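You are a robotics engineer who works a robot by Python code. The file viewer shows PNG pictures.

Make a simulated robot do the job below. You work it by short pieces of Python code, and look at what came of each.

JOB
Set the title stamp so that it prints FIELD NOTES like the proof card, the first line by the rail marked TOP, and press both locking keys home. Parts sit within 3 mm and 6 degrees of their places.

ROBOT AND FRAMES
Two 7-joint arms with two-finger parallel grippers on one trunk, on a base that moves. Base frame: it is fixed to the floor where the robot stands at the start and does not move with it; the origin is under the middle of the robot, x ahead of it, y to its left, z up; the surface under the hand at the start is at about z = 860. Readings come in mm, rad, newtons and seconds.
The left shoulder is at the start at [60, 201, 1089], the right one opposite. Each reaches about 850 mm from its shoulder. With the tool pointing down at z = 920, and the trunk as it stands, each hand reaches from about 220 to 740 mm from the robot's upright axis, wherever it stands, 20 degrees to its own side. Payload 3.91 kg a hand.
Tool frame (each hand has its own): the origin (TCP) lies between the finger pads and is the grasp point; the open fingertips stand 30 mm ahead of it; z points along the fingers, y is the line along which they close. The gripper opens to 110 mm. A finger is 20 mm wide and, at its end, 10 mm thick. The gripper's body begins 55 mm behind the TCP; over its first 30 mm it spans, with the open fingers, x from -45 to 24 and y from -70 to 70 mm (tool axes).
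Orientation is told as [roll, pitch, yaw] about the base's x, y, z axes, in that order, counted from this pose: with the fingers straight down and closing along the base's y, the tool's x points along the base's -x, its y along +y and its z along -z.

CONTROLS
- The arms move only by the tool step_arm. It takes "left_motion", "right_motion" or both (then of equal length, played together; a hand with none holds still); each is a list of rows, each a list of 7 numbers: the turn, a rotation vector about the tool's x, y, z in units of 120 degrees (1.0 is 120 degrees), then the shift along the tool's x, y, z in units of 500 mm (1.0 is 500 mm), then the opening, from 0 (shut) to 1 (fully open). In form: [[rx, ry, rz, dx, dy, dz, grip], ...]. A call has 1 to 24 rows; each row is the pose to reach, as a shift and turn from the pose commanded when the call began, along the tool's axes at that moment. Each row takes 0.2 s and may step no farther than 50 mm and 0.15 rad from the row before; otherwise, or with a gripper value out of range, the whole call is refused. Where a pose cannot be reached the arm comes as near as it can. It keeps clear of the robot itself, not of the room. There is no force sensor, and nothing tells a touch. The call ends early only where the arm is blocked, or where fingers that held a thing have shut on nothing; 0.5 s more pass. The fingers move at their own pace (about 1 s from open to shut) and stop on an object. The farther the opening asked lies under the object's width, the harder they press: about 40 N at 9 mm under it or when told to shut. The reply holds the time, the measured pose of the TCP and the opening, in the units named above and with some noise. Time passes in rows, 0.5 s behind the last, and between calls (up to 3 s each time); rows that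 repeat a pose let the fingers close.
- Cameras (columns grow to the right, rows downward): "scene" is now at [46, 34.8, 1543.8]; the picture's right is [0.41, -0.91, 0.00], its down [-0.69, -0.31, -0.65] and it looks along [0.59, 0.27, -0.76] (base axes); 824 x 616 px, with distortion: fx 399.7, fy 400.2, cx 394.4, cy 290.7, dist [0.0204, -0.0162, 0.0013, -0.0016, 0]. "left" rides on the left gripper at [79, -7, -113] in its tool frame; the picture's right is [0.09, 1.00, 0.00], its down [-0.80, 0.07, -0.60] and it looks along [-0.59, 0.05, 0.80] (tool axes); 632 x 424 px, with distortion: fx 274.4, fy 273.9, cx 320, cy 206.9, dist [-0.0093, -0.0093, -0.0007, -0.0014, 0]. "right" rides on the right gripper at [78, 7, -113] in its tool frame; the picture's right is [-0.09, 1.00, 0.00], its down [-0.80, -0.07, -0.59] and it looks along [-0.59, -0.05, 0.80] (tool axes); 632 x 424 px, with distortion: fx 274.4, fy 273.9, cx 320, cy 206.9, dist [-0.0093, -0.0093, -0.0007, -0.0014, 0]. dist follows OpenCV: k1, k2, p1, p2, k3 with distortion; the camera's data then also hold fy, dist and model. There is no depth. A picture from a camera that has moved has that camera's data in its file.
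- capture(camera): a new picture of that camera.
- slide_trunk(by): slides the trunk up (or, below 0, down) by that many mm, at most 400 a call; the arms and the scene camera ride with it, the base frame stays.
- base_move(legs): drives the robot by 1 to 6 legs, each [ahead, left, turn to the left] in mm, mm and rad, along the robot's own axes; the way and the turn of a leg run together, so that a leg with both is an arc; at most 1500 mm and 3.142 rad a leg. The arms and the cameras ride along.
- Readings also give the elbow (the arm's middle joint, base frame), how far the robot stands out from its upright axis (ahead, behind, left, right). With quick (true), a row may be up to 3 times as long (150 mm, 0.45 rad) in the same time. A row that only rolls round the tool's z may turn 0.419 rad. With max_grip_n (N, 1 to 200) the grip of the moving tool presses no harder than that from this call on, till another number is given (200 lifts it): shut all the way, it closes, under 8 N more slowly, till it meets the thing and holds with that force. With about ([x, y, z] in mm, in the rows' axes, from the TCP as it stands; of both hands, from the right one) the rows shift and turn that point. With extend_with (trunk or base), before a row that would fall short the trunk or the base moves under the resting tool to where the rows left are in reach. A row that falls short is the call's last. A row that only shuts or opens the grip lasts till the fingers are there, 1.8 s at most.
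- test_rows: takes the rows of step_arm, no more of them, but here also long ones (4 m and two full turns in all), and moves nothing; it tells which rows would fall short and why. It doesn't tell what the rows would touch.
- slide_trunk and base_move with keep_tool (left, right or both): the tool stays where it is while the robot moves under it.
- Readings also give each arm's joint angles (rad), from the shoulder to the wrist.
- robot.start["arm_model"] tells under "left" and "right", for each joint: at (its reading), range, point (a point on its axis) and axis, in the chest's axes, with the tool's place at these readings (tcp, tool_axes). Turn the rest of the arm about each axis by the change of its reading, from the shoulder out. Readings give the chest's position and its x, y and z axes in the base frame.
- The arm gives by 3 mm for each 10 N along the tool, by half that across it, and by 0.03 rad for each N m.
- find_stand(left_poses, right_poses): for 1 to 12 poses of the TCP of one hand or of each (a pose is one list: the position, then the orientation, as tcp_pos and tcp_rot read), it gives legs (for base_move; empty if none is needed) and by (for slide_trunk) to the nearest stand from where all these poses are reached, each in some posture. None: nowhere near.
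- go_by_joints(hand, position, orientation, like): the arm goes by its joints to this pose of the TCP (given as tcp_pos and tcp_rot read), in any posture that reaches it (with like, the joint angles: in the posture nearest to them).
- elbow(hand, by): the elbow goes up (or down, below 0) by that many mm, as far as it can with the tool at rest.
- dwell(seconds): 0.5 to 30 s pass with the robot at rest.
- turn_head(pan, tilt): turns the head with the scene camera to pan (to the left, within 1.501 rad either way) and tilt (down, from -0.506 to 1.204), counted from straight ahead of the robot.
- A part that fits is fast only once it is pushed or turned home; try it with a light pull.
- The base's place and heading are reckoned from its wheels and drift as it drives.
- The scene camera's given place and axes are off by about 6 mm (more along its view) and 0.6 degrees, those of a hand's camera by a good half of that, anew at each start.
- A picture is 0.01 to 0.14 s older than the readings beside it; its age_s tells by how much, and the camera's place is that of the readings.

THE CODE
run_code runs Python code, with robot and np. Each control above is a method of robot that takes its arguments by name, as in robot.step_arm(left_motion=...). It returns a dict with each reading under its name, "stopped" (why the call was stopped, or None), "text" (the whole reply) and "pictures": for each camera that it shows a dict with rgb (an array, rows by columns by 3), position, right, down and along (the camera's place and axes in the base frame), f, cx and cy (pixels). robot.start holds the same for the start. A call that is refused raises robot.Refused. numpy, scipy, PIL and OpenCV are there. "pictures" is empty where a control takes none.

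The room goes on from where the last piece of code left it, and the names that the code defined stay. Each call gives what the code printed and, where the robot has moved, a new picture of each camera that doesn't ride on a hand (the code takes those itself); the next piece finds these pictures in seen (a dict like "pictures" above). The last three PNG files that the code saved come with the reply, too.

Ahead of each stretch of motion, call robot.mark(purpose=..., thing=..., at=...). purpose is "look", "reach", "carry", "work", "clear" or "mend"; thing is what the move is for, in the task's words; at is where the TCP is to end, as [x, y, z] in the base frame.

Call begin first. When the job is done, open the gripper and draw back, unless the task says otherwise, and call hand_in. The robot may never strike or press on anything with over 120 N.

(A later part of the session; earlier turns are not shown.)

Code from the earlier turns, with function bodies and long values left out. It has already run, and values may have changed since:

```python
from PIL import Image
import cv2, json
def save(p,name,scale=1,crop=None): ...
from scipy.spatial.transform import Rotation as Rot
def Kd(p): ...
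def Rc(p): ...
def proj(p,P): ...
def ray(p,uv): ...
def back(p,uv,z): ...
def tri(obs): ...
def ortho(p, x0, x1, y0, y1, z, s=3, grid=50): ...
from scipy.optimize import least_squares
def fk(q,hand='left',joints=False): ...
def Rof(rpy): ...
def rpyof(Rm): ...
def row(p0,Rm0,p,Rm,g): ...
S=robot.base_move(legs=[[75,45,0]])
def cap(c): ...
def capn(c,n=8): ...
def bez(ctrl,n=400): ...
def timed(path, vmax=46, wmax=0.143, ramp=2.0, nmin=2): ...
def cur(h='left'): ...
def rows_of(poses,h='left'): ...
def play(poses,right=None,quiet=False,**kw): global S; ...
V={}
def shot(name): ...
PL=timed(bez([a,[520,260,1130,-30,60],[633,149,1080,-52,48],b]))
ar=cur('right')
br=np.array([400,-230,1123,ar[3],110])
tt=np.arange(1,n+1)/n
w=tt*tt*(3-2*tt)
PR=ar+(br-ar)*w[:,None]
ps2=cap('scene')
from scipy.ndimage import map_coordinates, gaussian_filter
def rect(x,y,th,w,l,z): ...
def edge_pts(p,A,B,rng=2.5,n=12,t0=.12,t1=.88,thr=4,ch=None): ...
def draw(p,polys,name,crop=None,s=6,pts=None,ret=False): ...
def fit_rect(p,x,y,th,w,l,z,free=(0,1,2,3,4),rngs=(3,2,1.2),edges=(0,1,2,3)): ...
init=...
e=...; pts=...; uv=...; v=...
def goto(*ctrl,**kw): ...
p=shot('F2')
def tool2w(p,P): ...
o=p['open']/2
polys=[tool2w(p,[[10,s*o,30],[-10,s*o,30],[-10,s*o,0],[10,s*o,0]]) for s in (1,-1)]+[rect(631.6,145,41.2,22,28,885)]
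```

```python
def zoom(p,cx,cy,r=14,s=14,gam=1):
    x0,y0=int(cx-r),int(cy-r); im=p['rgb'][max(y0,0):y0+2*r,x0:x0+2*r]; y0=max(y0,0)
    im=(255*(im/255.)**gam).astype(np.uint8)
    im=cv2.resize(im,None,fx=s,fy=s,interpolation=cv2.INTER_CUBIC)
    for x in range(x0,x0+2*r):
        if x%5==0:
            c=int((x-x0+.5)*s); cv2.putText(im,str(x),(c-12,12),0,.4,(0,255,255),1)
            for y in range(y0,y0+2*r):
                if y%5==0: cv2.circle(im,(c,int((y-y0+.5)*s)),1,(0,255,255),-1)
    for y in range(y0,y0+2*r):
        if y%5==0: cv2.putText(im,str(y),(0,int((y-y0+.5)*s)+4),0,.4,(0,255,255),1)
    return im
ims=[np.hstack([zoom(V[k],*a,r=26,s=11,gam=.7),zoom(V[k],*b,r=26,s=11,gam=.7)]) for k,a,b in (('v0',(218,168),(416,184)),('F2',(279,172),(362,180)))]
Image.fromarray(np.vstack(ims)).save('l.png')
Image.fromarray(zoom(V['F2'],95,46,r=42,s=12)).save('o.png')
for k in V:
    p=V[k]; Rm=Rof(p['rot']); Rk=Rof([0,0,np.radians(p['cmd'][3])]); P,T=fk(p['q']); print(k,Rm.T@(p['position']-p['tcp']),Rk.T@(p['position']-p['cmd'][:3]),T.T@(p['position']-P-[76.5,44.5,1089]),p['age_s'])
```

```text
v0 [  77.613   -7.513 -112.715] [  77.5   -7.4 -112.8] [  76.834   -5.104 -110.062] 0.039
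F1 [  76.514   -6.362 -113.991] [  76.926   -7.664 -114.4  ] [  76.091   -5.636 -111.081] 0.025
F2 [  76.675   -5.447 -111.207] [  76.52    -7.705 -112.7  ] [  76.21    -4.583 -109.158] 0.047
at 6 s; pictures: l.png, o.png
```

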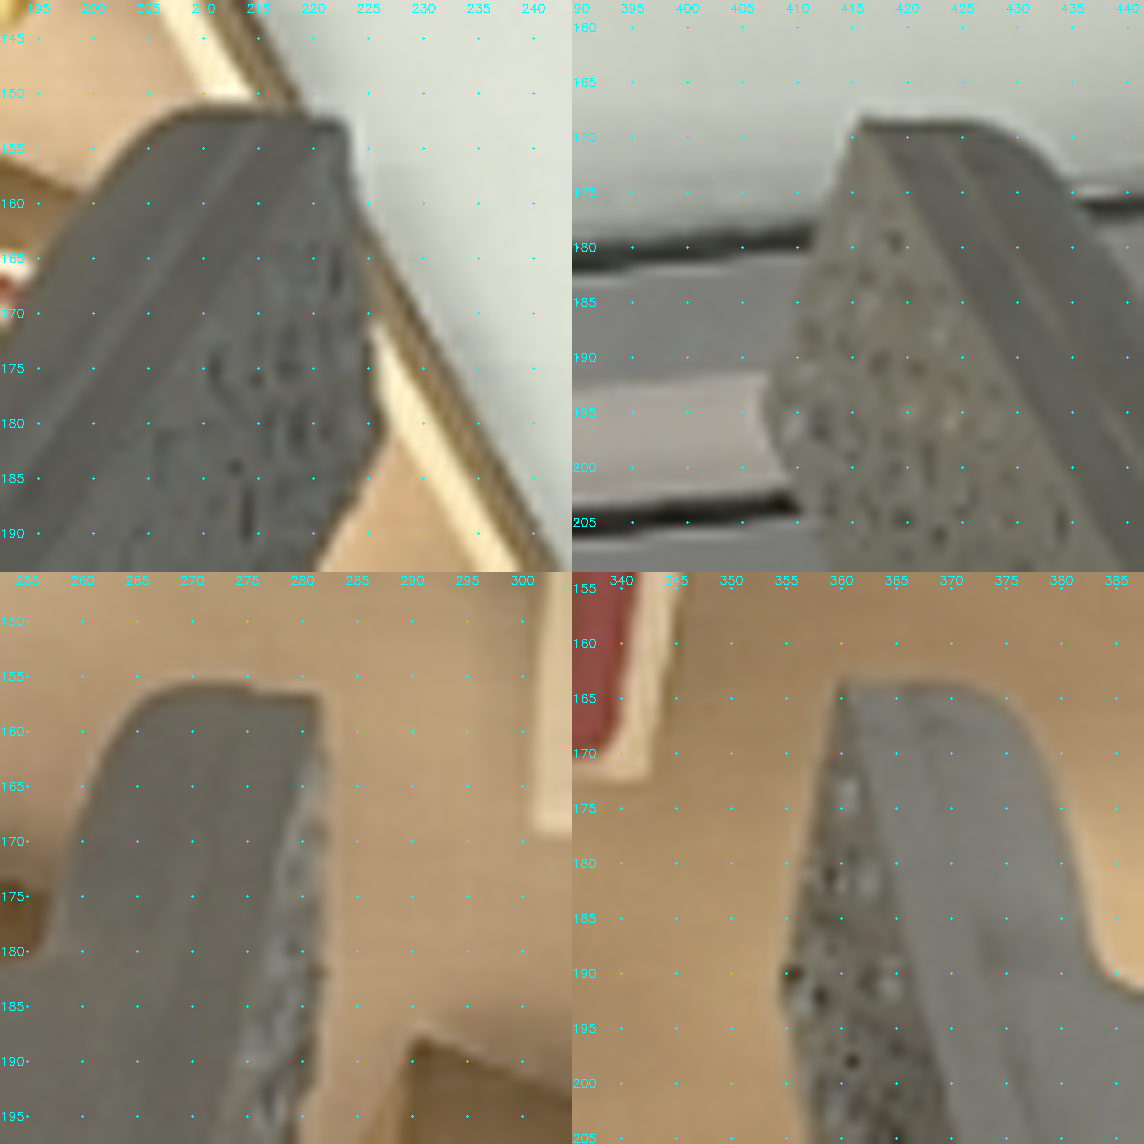

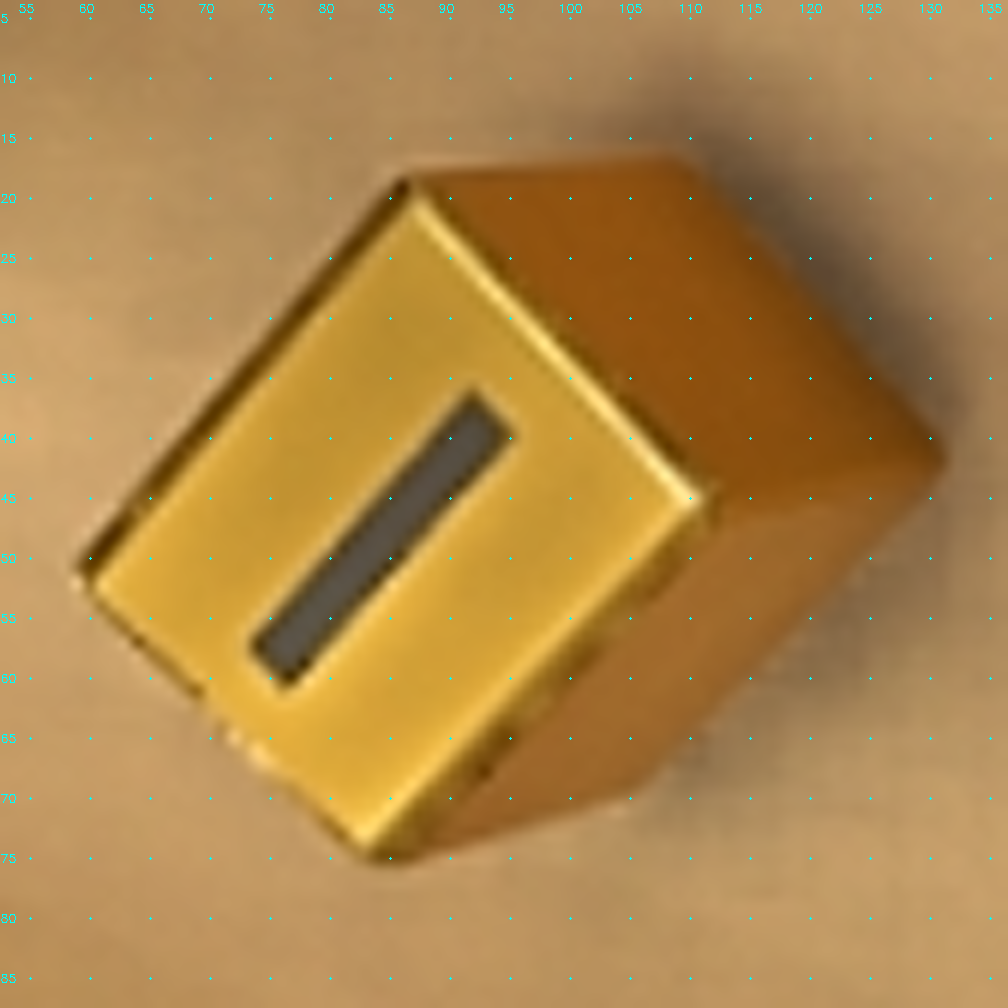

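```python
def edge_pts(p,A,B,rng=2.5,n=12,t0=.12,t1=.88,thr=3,sign=0,ch=(.2,.4,.4),ref=None):
    # sign +1: brighter on the side of ref (a 3D point); -1: darker there; 0: any
    t=np.linspace(t0,t1,n); P=A+(B-A)*t[:,None]; uv=proj(p,P); d=proj(p,P+(B-A)*1e-3)-uv; d/=np.linalg.norm(d,axis=1)[:,None]+1e-12
    nn=np.c_[-d[:,1],d[:,0]]; s=np.arange(-rng-1.5,rng+1.51,.1); out=[]
    if ref is not None:
        nn*=np.sign(((proj(p,P+(ref-P)*.05)-uv)*nn).sum(1))[:,None]
    if 'fl' not in p: p['fl']=p['rgb'].astype(np.float32)
    H,W=p['rgb'].shape[:2]
    for i in range(n):
        if not(4<uv[i,0]<W-5 and 4<uv[i,1]<H-5): continue
        if 'mask' in p and p['mask'][int(uv[i,1]+.5),int(uv[i,0]+.5)]: continue
        g=(uv[i]+s[None,:,None]*nn[i]+np.array([-1,-.5,0,.5,1])[:,None,None]*d[i]).astype(np.float32)
        pr_=cv2.remap(p['fl'],g[...,0],g[...,1],cv2.INTER_CUBIC).mean(0)
        gr=gaussian_filter(pr_,(4,0),order=(1,0))*10
        gr=np.linalg.norm(gr,axis=1)/1.7 if sign==0 else sign*(gr@np.array(ch))
        pk=[k for k in range(15,len(s)-15) if gr[k]>=gr[k-1] and gr[k]>gr[k+1] and gr[k]>thr]
        if not pk: continue
        k=max(pk,key=lambda k:np.sqrt(gr[k])*np.exp(-(s[k]/(1.2*rng))**2))
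        den=gr[k-1]-2*gr[k]+gr[k+1]; off=.5*(gr[k-1]-gr[k+1])/den if den<0 else 0
        out.append((t[i],uv[i]+(s[k]+.1*off)*nn[i],nn[i]))
    return out
def rect_obs(p,v,rng,edges=(0,1,2,3),sign=1,n=12):
    C=rect(*v); ob=[(i,)+o for i in edges for o in edge_pts(p,C[i],C[(i+1)%4],rng,n=n,sign=sign,ref=C.mean(0))]
    return [np.array([o[k] for o in ob]) for k in range(4)]
def rect_res(p,v,ob):
    I,T,UV,N=ob; C=rect(*v); P=C[I]+(C[(I+1)%4]-C[I])*T[:,None]
    return ((proj(p,P)-UV)*N).sum(1)
def fit_rect(p,x,y,th,w,l,z,free=(0,1,2,3,4),rngs=(4,2,1.2),edges=(0,1,2,3),sign=1):
    v=np.array([x,y,th,w,l,z],float)
    for it,rng in enumerate(rngs):
        fr=list(free) if it>0 else [0,1,2]
        ob=rect_obs(p,v,rng,edges,sign); v0=v.copy()
        def res(a):
            vv=v0.copy(); vv[fr]=a; return np.r_[rect_res(p,vv,ob),(vv-v0)*.01]
        r=least_squares(res,v[fr],loss='cauchy',f_scale=max(.3,rng/4)); v[fr]=r.x
    return v,np.median(np.abs(r.fun)),ob[2]
az=np.arctan2(7,79); el=np.arcsin(0.5945)
RN=np.array([[np.sin(az),np.cos(az),0],[-np.cos(el)*np.cos(az),np.cos(el)*np.sin(az),-np.sin(el)],[-np.sin(el)*np.cos(az),np.sin(el)*np.sin(az),np.cos(el)]]); TN=np.array([79,-7,-113.])
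def toolpose(p,dv=None):
    Rt=Rc(p).T@RN; t=p['position']-Rt@TN
    if dv is not None: Rt=Rot.from_rotvec(np.radians(dv[3:])).as_matrix()@Rt; t=t+dv[:3]
    return t,Rt
def mkcam(p,t,Rt,he):
    q=dict(p); Rm=RN@Rot.from_rotvec(np.radians(he[3:])).as_matrix().T@Rt.T
    q['position']=t+Rt@(TN+he[:3]); q['right'],q['down'],q['along']=Rm; q['t']=t; q['Rt']=Rt; return q
HE=np.array([1.7,0,1.2,0,0,0])
def cc(p,he=None,dv=None): return mkcam(p,*toolpose(p,dv),HE if he is None else he)
def tc(p,he=None): return mkcam(p,np.zeros(3),np.eye(3),HE if he is None else he)
def setmask(p):
    q=tc(p); m=np.zeros(p['rgb'].shape[:2],np.uint8); o=p['open']/2
    for s in (1,-1):
        for z0,z1,th in ((30,8,11),(12,-55,19)):
            P=np.array([[x,s*(o+y),z] for x in(-10,10) for y in (0,th) for z in (z0,z1)],float)
            cv2.fillConvexPoly(m,cv2.convexHull(proj(q,P).round().astype(np.int32)),1)
    cv2.fillPoly(m,[np.array([[135,237],[505,260],[632,424],[0,424]])],1)
    p['mask']=cv2.dilate(m,np.ones((5,5),np.uint8)); p['fl']=p['rgb'].astype(np.float32)
for k in V: setmask(V[k])
FO=[(110,[(223.0,152.3),(226.8,181),(415.6,168.2),(406.5,195)]),(44,[(282,156.6),(282.3,185),(359.5,163.2),(354.3,191)])]
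def finger_res(he,pw=9.5,pz=29.6):
    q=tc(V['v0'],he); return np.concatenate([((proj(q,[[pw,-o/2,pz],[-pw,-o/2,pz],[pw,o/2,pz],[-pw,o/2,pz]])-uv)/np.array([[.5,.5],[.6,1.2],[.5,.5],[.6,1.2]])).ravel() for o,uv in FO])
print(finger_res(HE))
init=dict(F=(631.5,145,41.2),I=(582,190,44),N=(679.5,199.5,3.8),E1=(539,122,161),D=(533.5,47.5,70.7),Z=(656.7,90,111.5),P=(477,19,111.7),S=(632.5,248,-29),E2=(589,242,99),T=(474.5,148.5,188.4))
use={'v0':['E1','D','P','S','E2','T'],'F1':['F','I','N','E1','D','Z','P','S'],'F2':['F','I','N','E1','D','Z','S']}
OB=[];ims=[]
for k,names in use.items():
    q=cc(V[k]); polys=[]; pts=[]
    for nme in names:
        c=back(q,proj(V[k],np.r_[np.array(init[nme][:2])+({'v0':[1,3],'F2':[1.5,0]}.get(k,[0,0])),885]),885)
        v,e,uv=fit_rect(q,c[0],c[1],init[nme][2],22,28,885,rngs=(2,1.2,1)); print(k,nme,v.round(2),round(e,2))
        OB.append((k,nme,rect_obs(q,v,1.))); polys.append(rect(*v)); pts+=list(uv)
    draw(q,polys,k+'.png',s=3,pts=pts)
```

```text
[ 0.366  0.447  0.317  0.458 -0.413 -0.4   -0.089 -0.016  0.834  1.309
 -0.172  0.566 -0.269  0.504 -0.454  0.046]
v0 E1 [539.69 125.72 160.03  21.1   31.05 885.  ] 0.02
v0 D [534.24  52.04  69.06  25.5   27.86 885.  ] 0.09
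v0 P [476.98  24.52 112.32  21.65  27.66 885.  ] 0.03
v0 S [631.61 251.36 -30.8   21.9   29.61 885.  ] 0.05
v0 E2 [589.51 243.44  99.32  23.91  28.84 885.  ] 0.05
v0 T [473.34 151.92 188.53  21.91  27.79 885.  ] 0.05
F1 F [630.81 146.04  41.1   21.87  27.45 885.  ] 0.04
F1 I [580.87 191.38  45.83  21.65  27.46 885.  ] 0.11
F1 N [677.85 200.87   3.8   22.    27.89 885.  ] 0.07
F1 E1 [538.18 123.95 160.97  21.59  27.59 885.  ] 0.04
F1 D [532.45  49.63  70.43  21.8   27.98 885.  ] 0.03
F1 Z [655.62  91.63 111.52  21.72  28.32 885.  ] 0.07
F1 P [476.34  21.42 111.7   21.93  27.7  885.  ] 0.04
F1 S [632.89 249.44 -29.84  21.75  25.29 885.  ] 0.05
F2 F [631.89 146.18  40.78  21.9   27.66 885.  ] 0.08
F2 I [582.06 191.02  46.24  21.82  27.39 885.  ] 0.14
F2 N [678.47 200.76   3.82  21.86  27.42 885.  ] 0.05
F2 E1 [539.93 124.06 161.01  21.52  27.62 885.  ] 0.05
F2 D [534.44  50.41  70.83  21.55  27.61 885.  ] 0.05
F2 Z [656.84  91.95 111.78  21.58  28.5  885.  ] 0.06
F2 S [630.43 251.13 -29.9   21.65  33.12 885.  ] 0.04
at 6 s; pictures: v0.png, F1.png, F2.png
```

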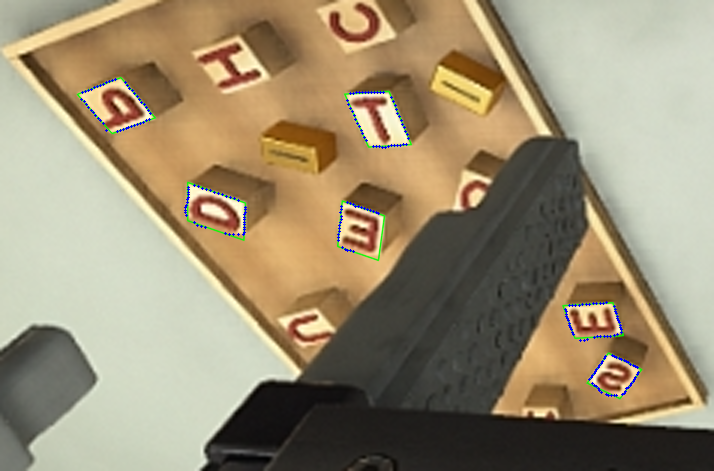

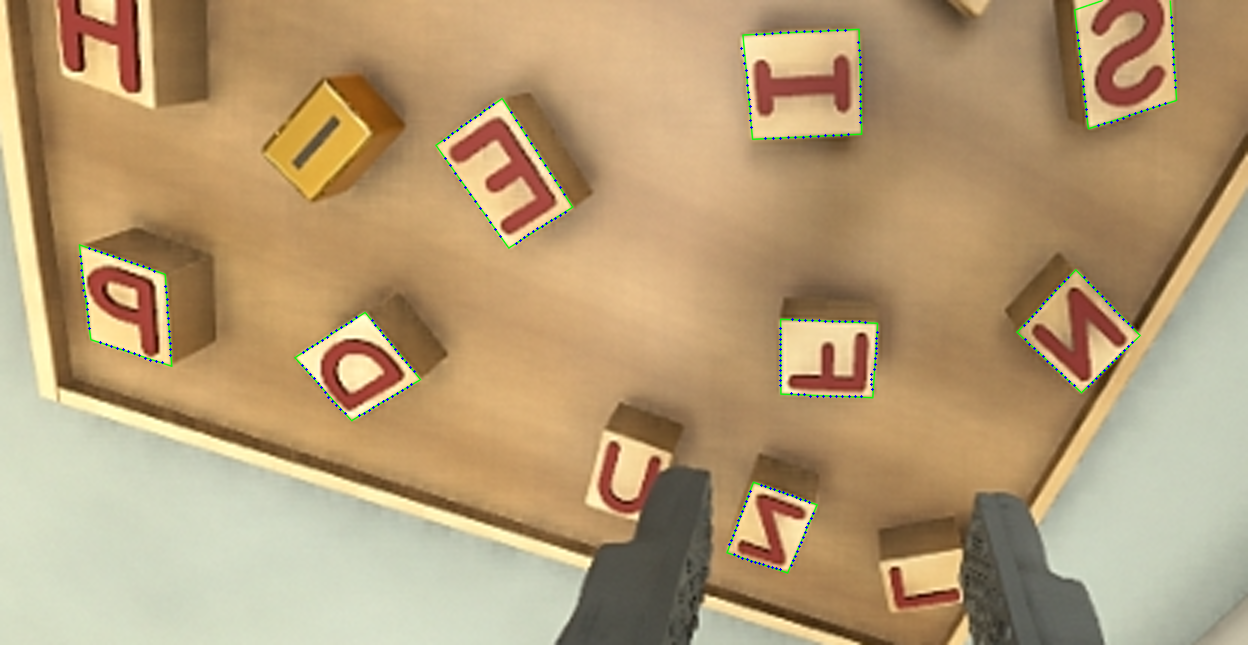

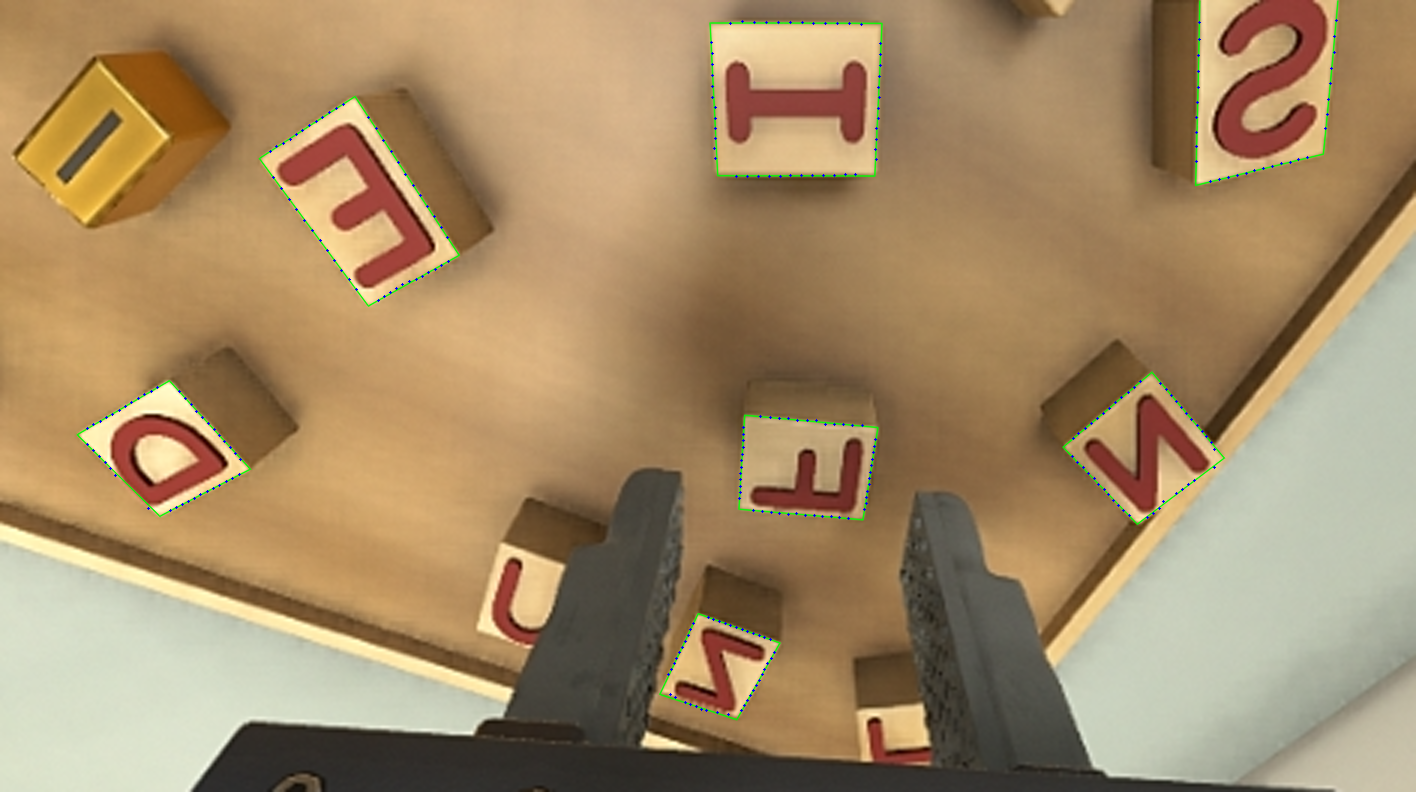

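```python
def BA(OB,LET,sp=.6,sr=.15):
    names=sorted({o[1] for o in OB}); views=sorted({o[0] for o in OB})
    x0=np.r_[HE,885,22,28,np.concatenate([LET[n][:3] for n in names]),np.zeros(6*len(views))]
    def un(x): return x[:6],x[6:9],dict(zip(names,x[9:9+3*len(names)].reshape(-1,3))),dict(zip(views,x[9+3*len(names):].reshape(-1,6)))
    def res(x):
        he,(z,w,l),Lt,dv=un(x); cams={k:cc(V[k],he,dv[k]) for k in views}
        e=np.concatenate([rect_res(cams[k],np.r_[Lt[n],w,l,z],ob) for k,n,ob in OB])/.25
        e=np.sign(e)*np.sqrt(np.log1p(e*e))*.5
        return np.r_[e,finger_res(he),he/np.r_[3,3,3,.35,.35,.35],np.concatenate([dv[k]/np.r_[sp,sp,sp,sr,sr,sr] for k in views])]
    r=least_squares(res,x0); he,zwl,Lt,dv=un(r.x); sd=np.sqrt(np.diag(np.linalg.inv(r.jac.T@r.jac)))
    print('he',he,'sd',sd[:6]); print('z,w,l',zwl,sd[6:9])
    for k in views: print(k,dv[k])
    return he,zwl,Lt,dv
he,zwl,LET,dv=BA(OB,init); print(LET)
q=cc(V['F2'],he,dv['F2']); z,w,l=zwl
polys=[]
for n in ('F','E1','D','N','Z','S'):
    polys+=[rect(*LET[n],w,l,z),rect(*LET[n],w,l,z-22)]
draw(q,polys,'l.png',s=4,crop=(50,10,400,260))
q1=cc(V['F1'],he,dv['F1']); q0=cc(V['v0'],he,dv['v0'])
save(ortho(q1,440,760,-40,310,870,3),'a.png'); save(ortho(q0,440,760,-40,310,870,3),'b.png')
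```

```text
he [ 1.512  0.375  1.418  0.118 -0.026  0.025] sd [0.408 0.37  0.426 0.112 0.138 0.133]
z,w,l [884.685  21.74   27.702] [0.854 0.07  0.088]
F1 [ 0.65  -0.033 -0.674  0.109 -0.085  0.094]
F2 [-0.62   0.246  0.314 -0.019  0.047 -0.059]
v0 [-0.029 -0.214  0.36  -0.077 -0.059 -0.101]
{'D': array([533.62 ,  49.851,  70.642]), 'E1': array([539.256, 123.917, 160.946]), 'E2': array([589.814, 241.701,  99.269]), 'F': array([631.58 , 146.073,  40.926]), 'I': array([581.652, 191.153,  45.886]), 'N': array([678.381, 200.764,   3.822]), 'P': array([477.688,  21.571, 111.868]), 'S': array([632.518, 249.852, -29.904]), 'T': array([474.117, 149.867, 188.218]), 'Z': array([656.373,  91.972, 111.503])}
at 6 s; pictures: l.png, a.png, b.png
```

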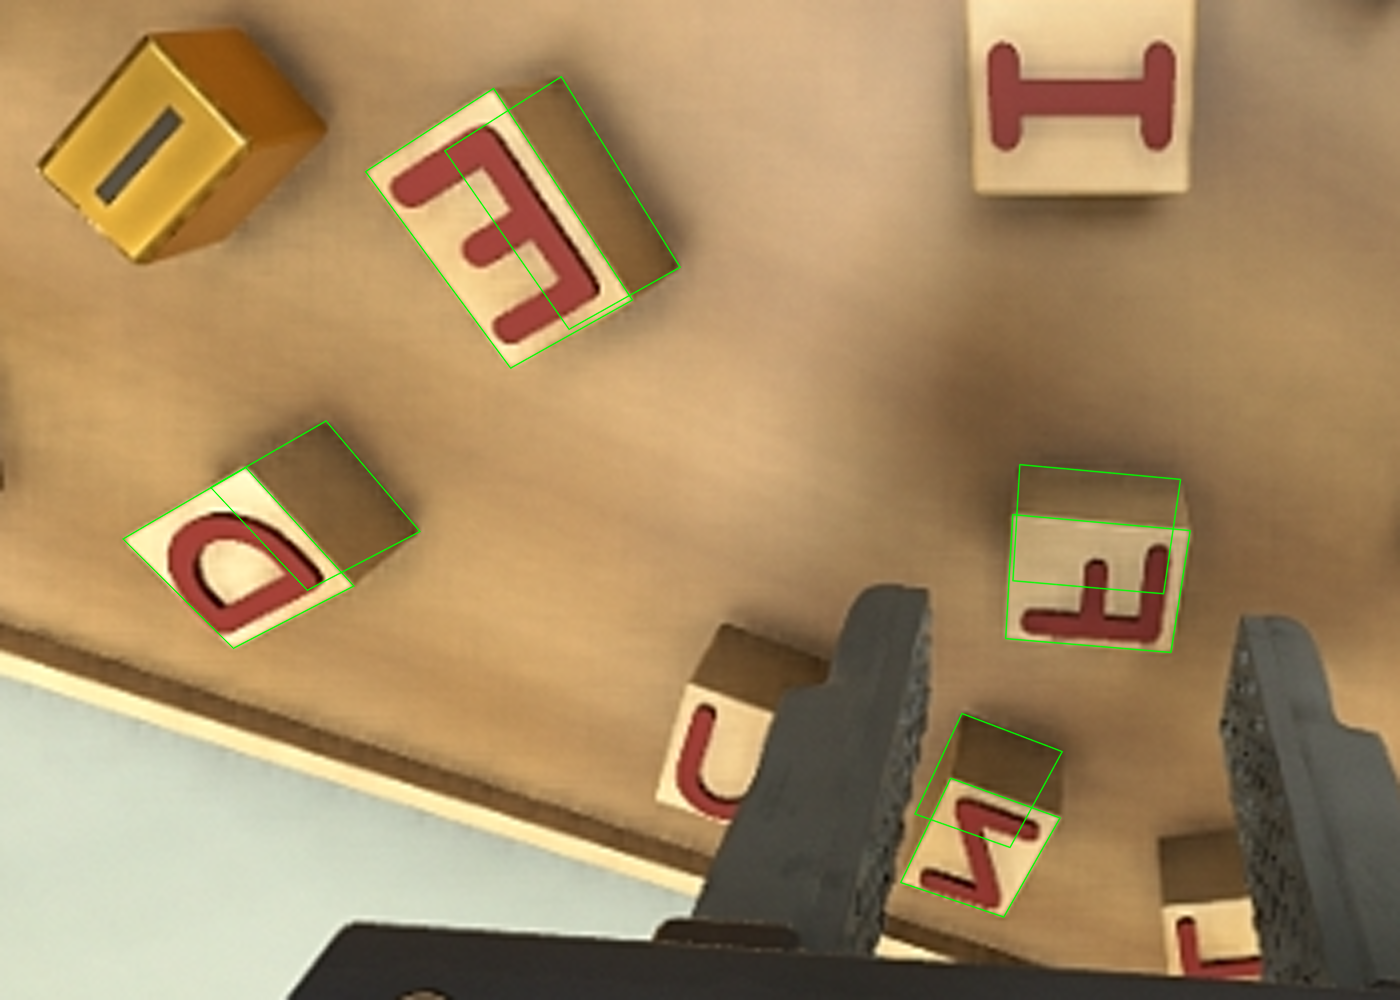

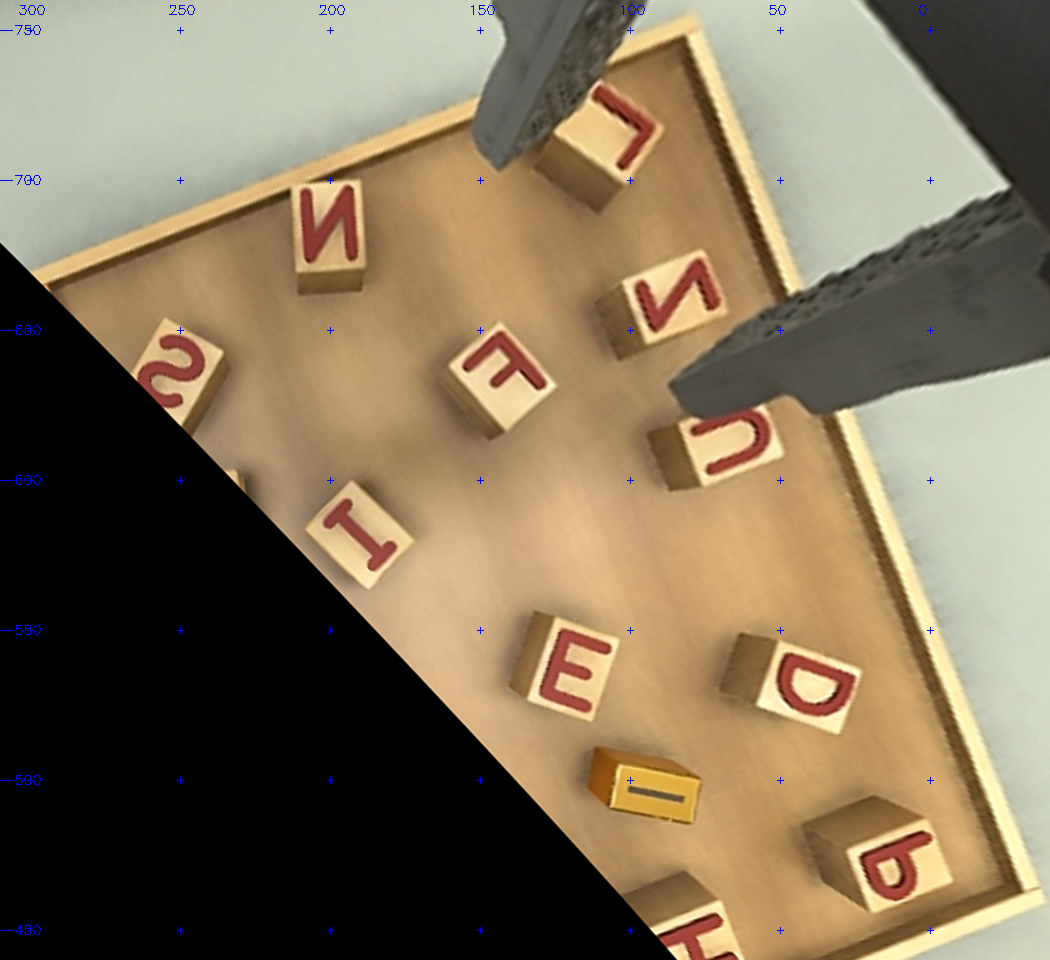

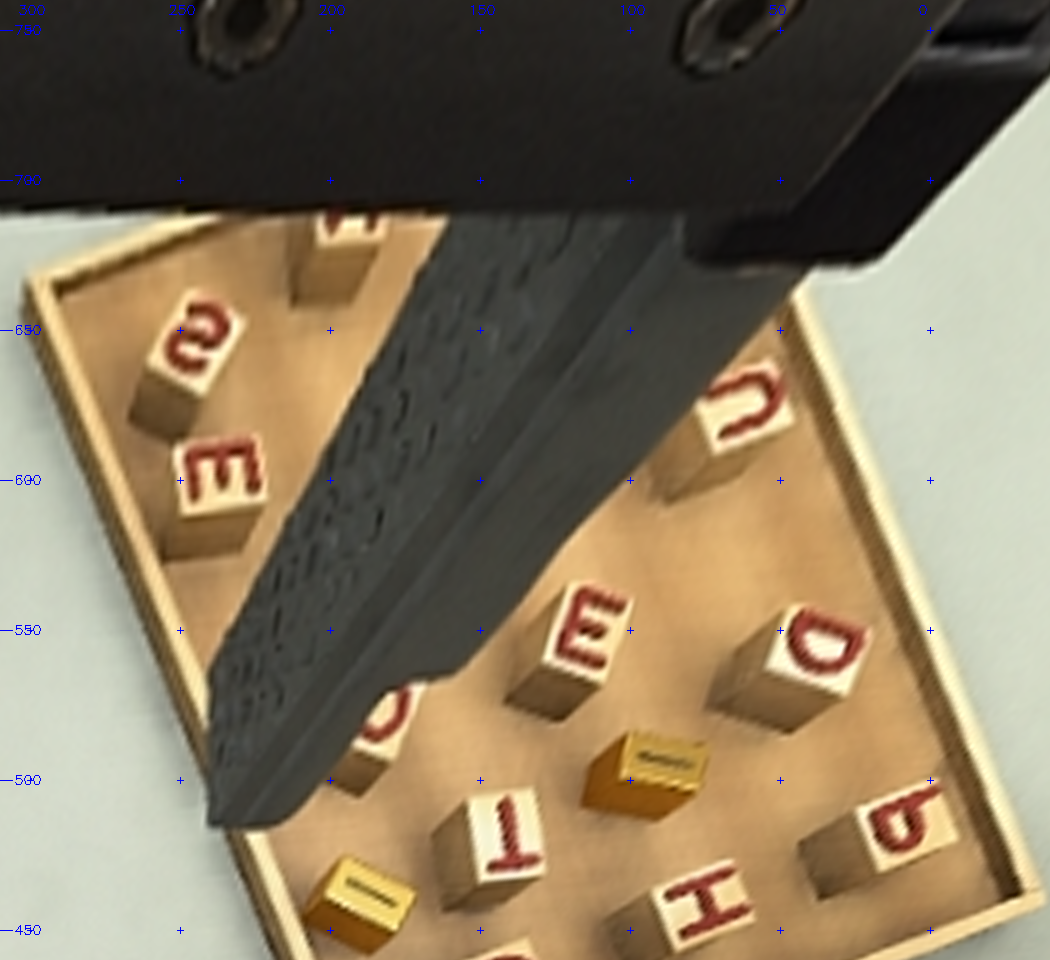

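```python
HE=he.copy(); ZT=884.6; LW,LL=21.75,27.7
def shot(name):
    p=cap('left'); p['cmd']=cur(); p['tcp']=np.array(S['left_tcp_pos']); p['rot']=np.array(S['left_tcp_rot']); p['open']=S['left_opening']; p['q']=np.array(S['left_joint angles']); p['chest']=np.array(S['chest position'])
    setmask(p); V[name]=p; t,Rt=toolpose(p); print(' ',name,'camtool-cmd',(t-p['cmd'][:3]).round(2),(np.degrees(rpyof(Rt))-[0,0,p['cmd'][3]]).round(2)); return p
def yawof(Rt): return np.degrees(rpyof(Rt)[2])
q=cc(V['F2'],he,dv['F2']); print(q['t']-cur()[:3],np.degrees(rpyof(q['Rt'])))
tg=cur(); tg[:3]+=np.r_[LET['F'][:2],ZT+20]-q['t']; tg[3]+=LET['F'][2]-90-yawof(q['Rt']); print(tg)
robot.mark(purpose="reach",thing="letter F",at=tg[:3].round(1).tolist())
goto(tg,vmax=20)
p=shot('F3'); q=cc(p); v,e,uv=fit_rect(q,*LET['F'],LW,LL,ZT); print(v,e,'in tool',q['Rt'].T@(np.r_[v[:2],v[5]]-q['t']),v[2]-90-yawof(q['Rt']))
draw(q,[rect(*v)],'l.png',s=6,pts=uv,crop=(240,110,400,250))
```

```text
[ 0.089 -1.969 -0.24 ] [ -0.152   0.193 -48.869]
[631.491 148.043 904.84  -49.004  44.   ]
n 4 cmd [631.5 148.  904.8 -49.   44. ] meas [630.9, 147.5, 907.1] [ -0.11   0.29 -48.87] open 43.5 t 7.0  
  F3 camtool-cmd [-0.92 -1.36  0.93] [-0.12  0.15  0.15]
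[631.202 145.598  40.549  22.378  27.678 884.6  ] 0.11887540229165175 in tool [-1.295 -0.193 21.169] -0.5986876646408419
at 7 s; pictures: scene, l.png
```

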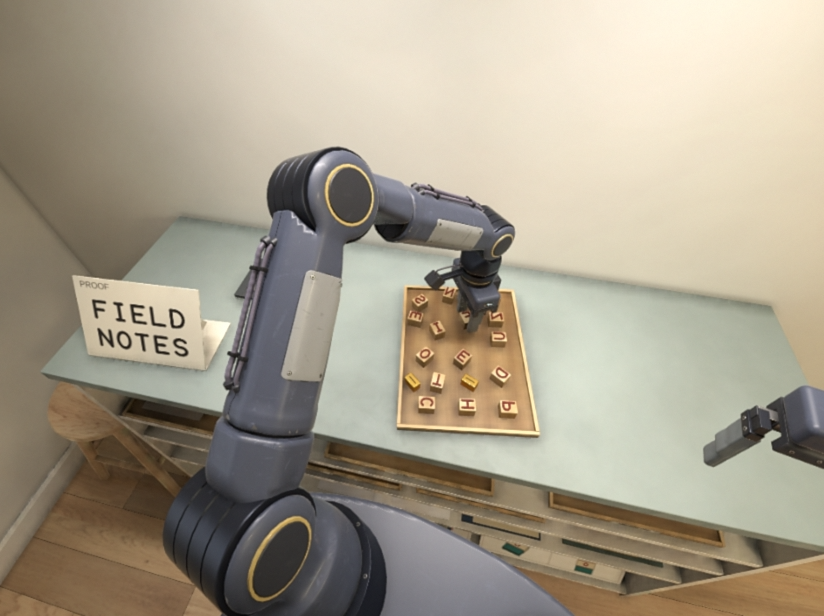

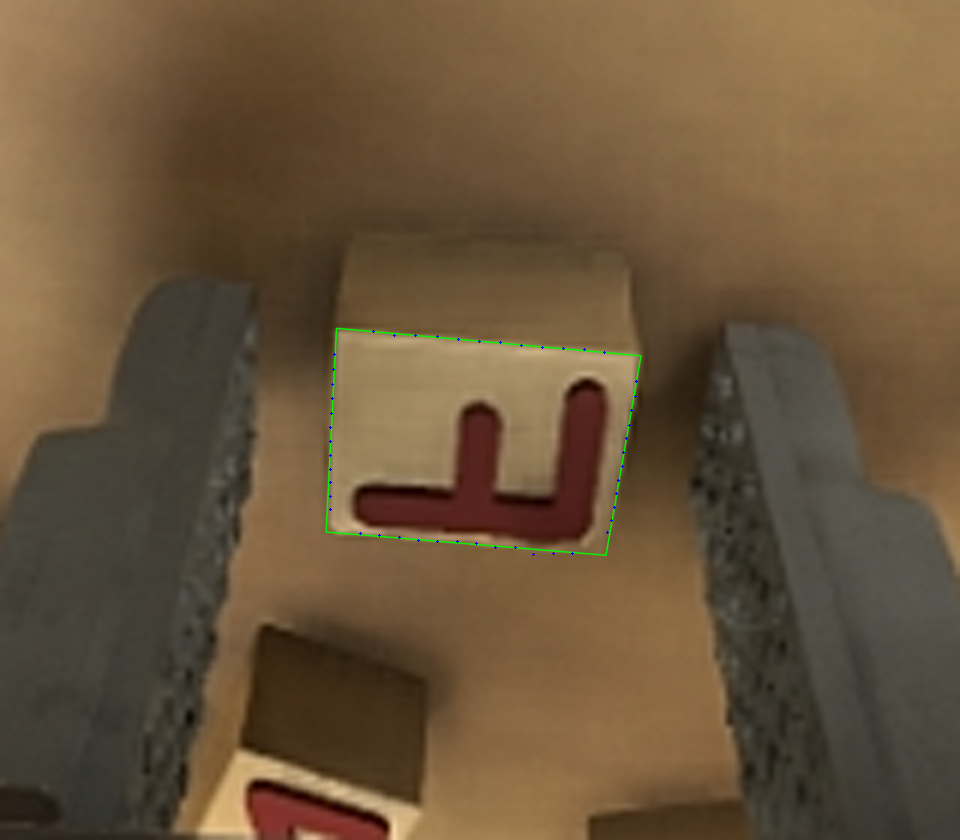

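```python
def grip(g,**kw):
    c=cur(); c[4]=g; return play(np.array([c]),**kw)
grip(0,max_grip_n=25)
p=shot('F4')
assert 23<S['left_opening']<30
a=cur(); b=np.array([582,562,985,-78.7,0])
robot.mark(purpose="carry",thing="letter F",at=[594.5,512,905])
goto(a+[0,0,130,0,0],[600,450,1010,-75,0],b)
p=shot('F5'); save(p,'l.png',2); save(ortho(cc(p),470,660,440,680,872,5,20),'o.png')
```

```text
n 1 cmd [631.5 148.  904.8 -49.    0. ] meas [631.2, 147.4, 907.3] [ -0.23   0.46 -48.93] open 26.9 t 8.2  
  F4 camtool-cmd [ 0.44 -1.16  0.22] [-0.24  0.37  0.17]
n 13 cmd [582.  562.  985.  -78.7   0. ] meas [579.3, 558.1, 986.6] [  0.11   0.   -78.32] open 26.9 t 11.9  
  F5 camtool-cmd [-1.23 -2.91  1.21] [0.14 0.08 0.22]
at 12 s; pictures: scene, l.png, o.png
```

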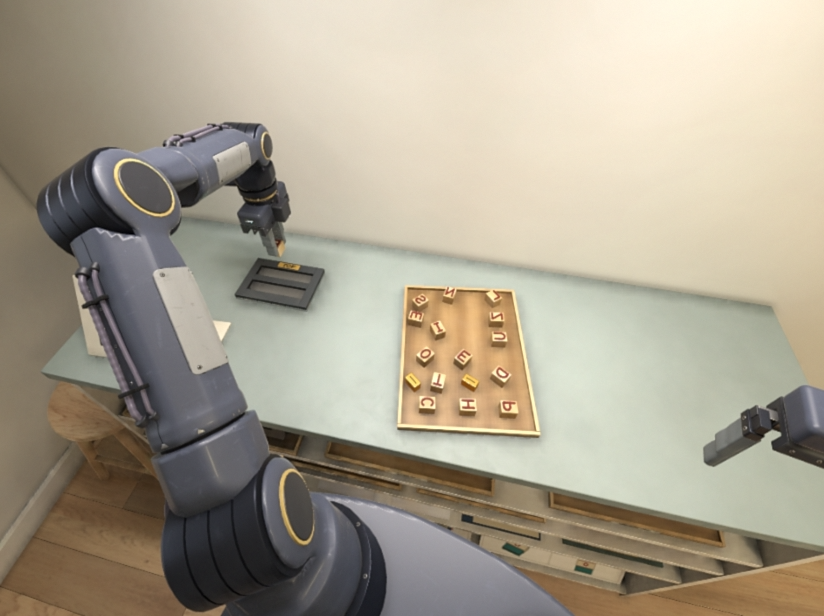

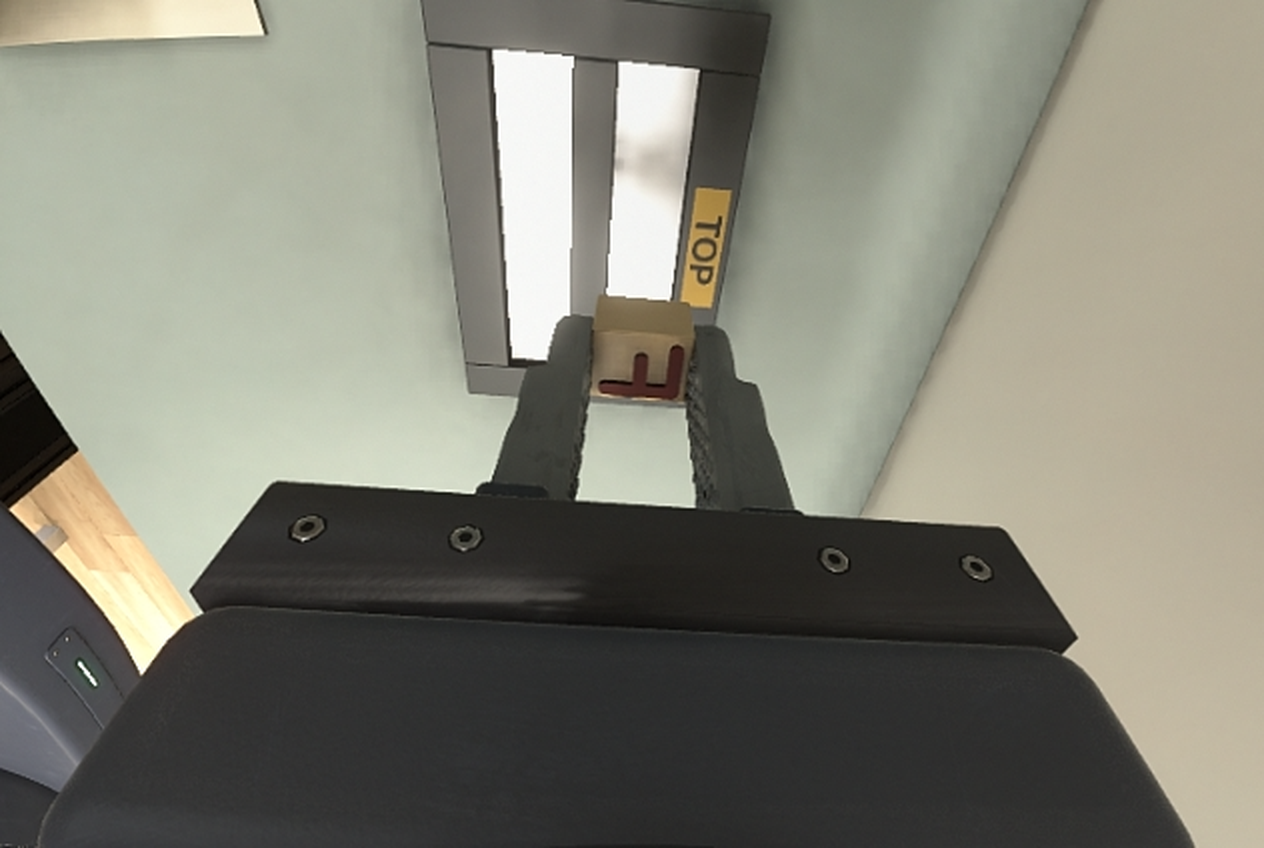

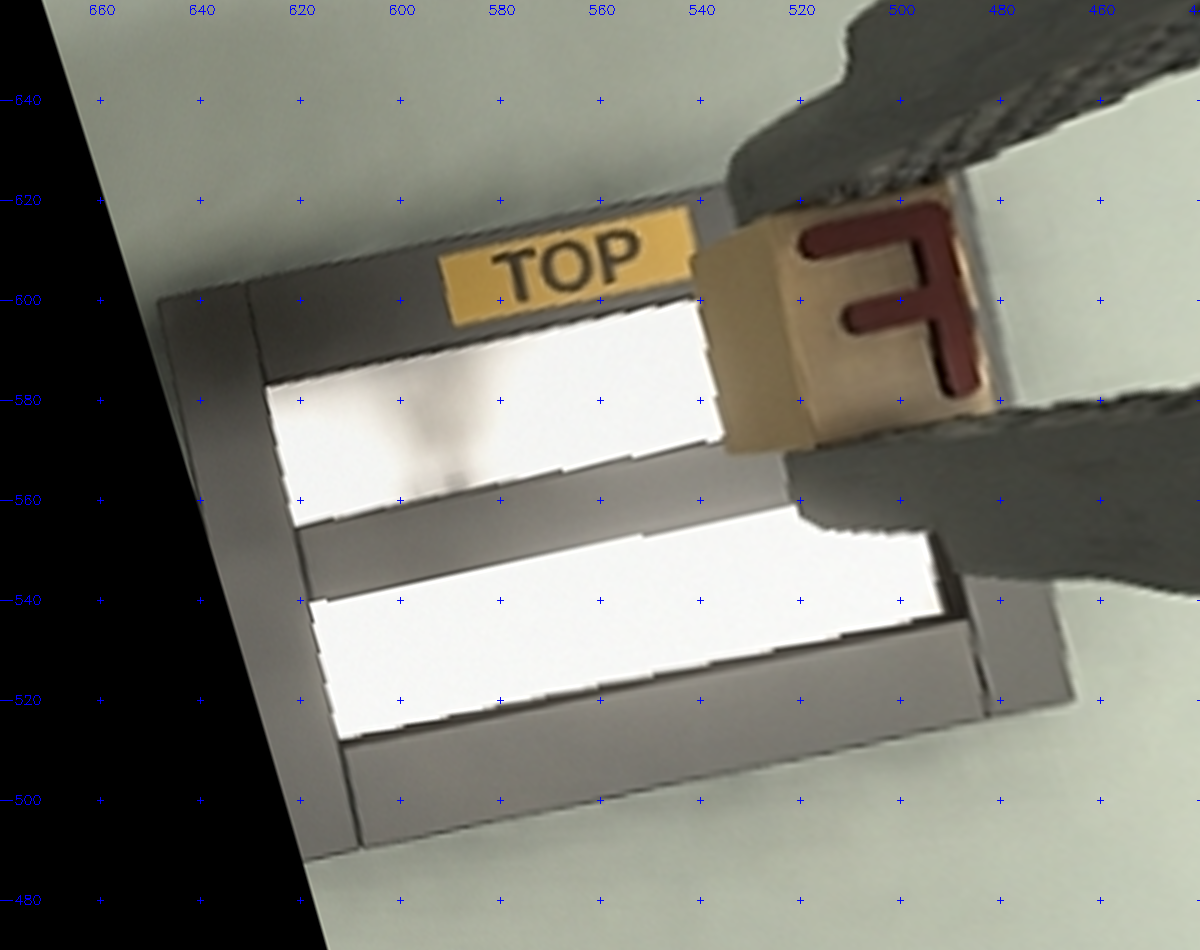

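```python
ps3=cap('scene'); save(ps3,'s.png',9,(225,245,335,320))
# frame: x,y,th,z, CL,CW,pitch, OL,OW, depth
FR=np.array([559.7,556.5,11.6,872,127.3,29.3,44.2,164,115,8.])
def fpt(F,a,b,dz=0):
    t=np.radians(F[2]); return np.array([F[0]+a*np.cos(t)-b*np.sin(t),F[1]+a*np.sin(t)+b*np.cos(t),F[3]+dz])
def tofr(F,P):
    t=np.radians(F[2]); d=np.array(P)[...,:2]-F[:2]; return np.stack([d[...,0]*np.cos(t)+d[...,1]*np.sin(t),-d[...,0]*np.sin(t)+d[...,1]*np.cos(t)],-1)
def fortho(q,F,dz=0,s=7,A=(-66,66),B=(-92,92),gam=.75,grid=10):
    a=A[1]-(np.arange(int((A[1]-A[0])*s))+.5)/s; b=B[1]-(np.arange(int((B[1]-B[0])*s))+.5)/s; a,b=np.meshgrid(a,b,indexing='ij')
    P=np.moveaxis(fpt(F,a,b,np.full_like(a,dz)),0,-1); uv=proj(q,P).astype(np.float32)
    im=cv2.remap(q['rgb'],uv[...,0],uv[...,1],cv2.INTER_CUBIC); im=(255*(im/255.)**gam).astype(np.uint8)
    if grid:
      for aa in range(int(np.ceil(A[0]/grid))*grid,int(A[1]),grid):
        cv2.putText(im,str(aa),(0,int((A[1]-aa)*s)+4),0,.4,(0,0,255),1)
        for bb in range(int(np.ceil(B[0]/grid))*grid,int(B[1]),grid):
            cv2.circle(im,(int((B[1]-bb)*s),int((A[1]-aa)*s)),1,(0,0,255),-1); cv2.putText(im,str(bb),(int((B[1]-bb)*s)-10,12),0,.4,(0,0,255),1)
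    return im
save(fortho(cc(V['F5']),FR),'a.png'); save(fortho(cc(V['v0']),FR),'b.png')
```

```text
at 12 s; pictures: s.png, a.png, b.png
```

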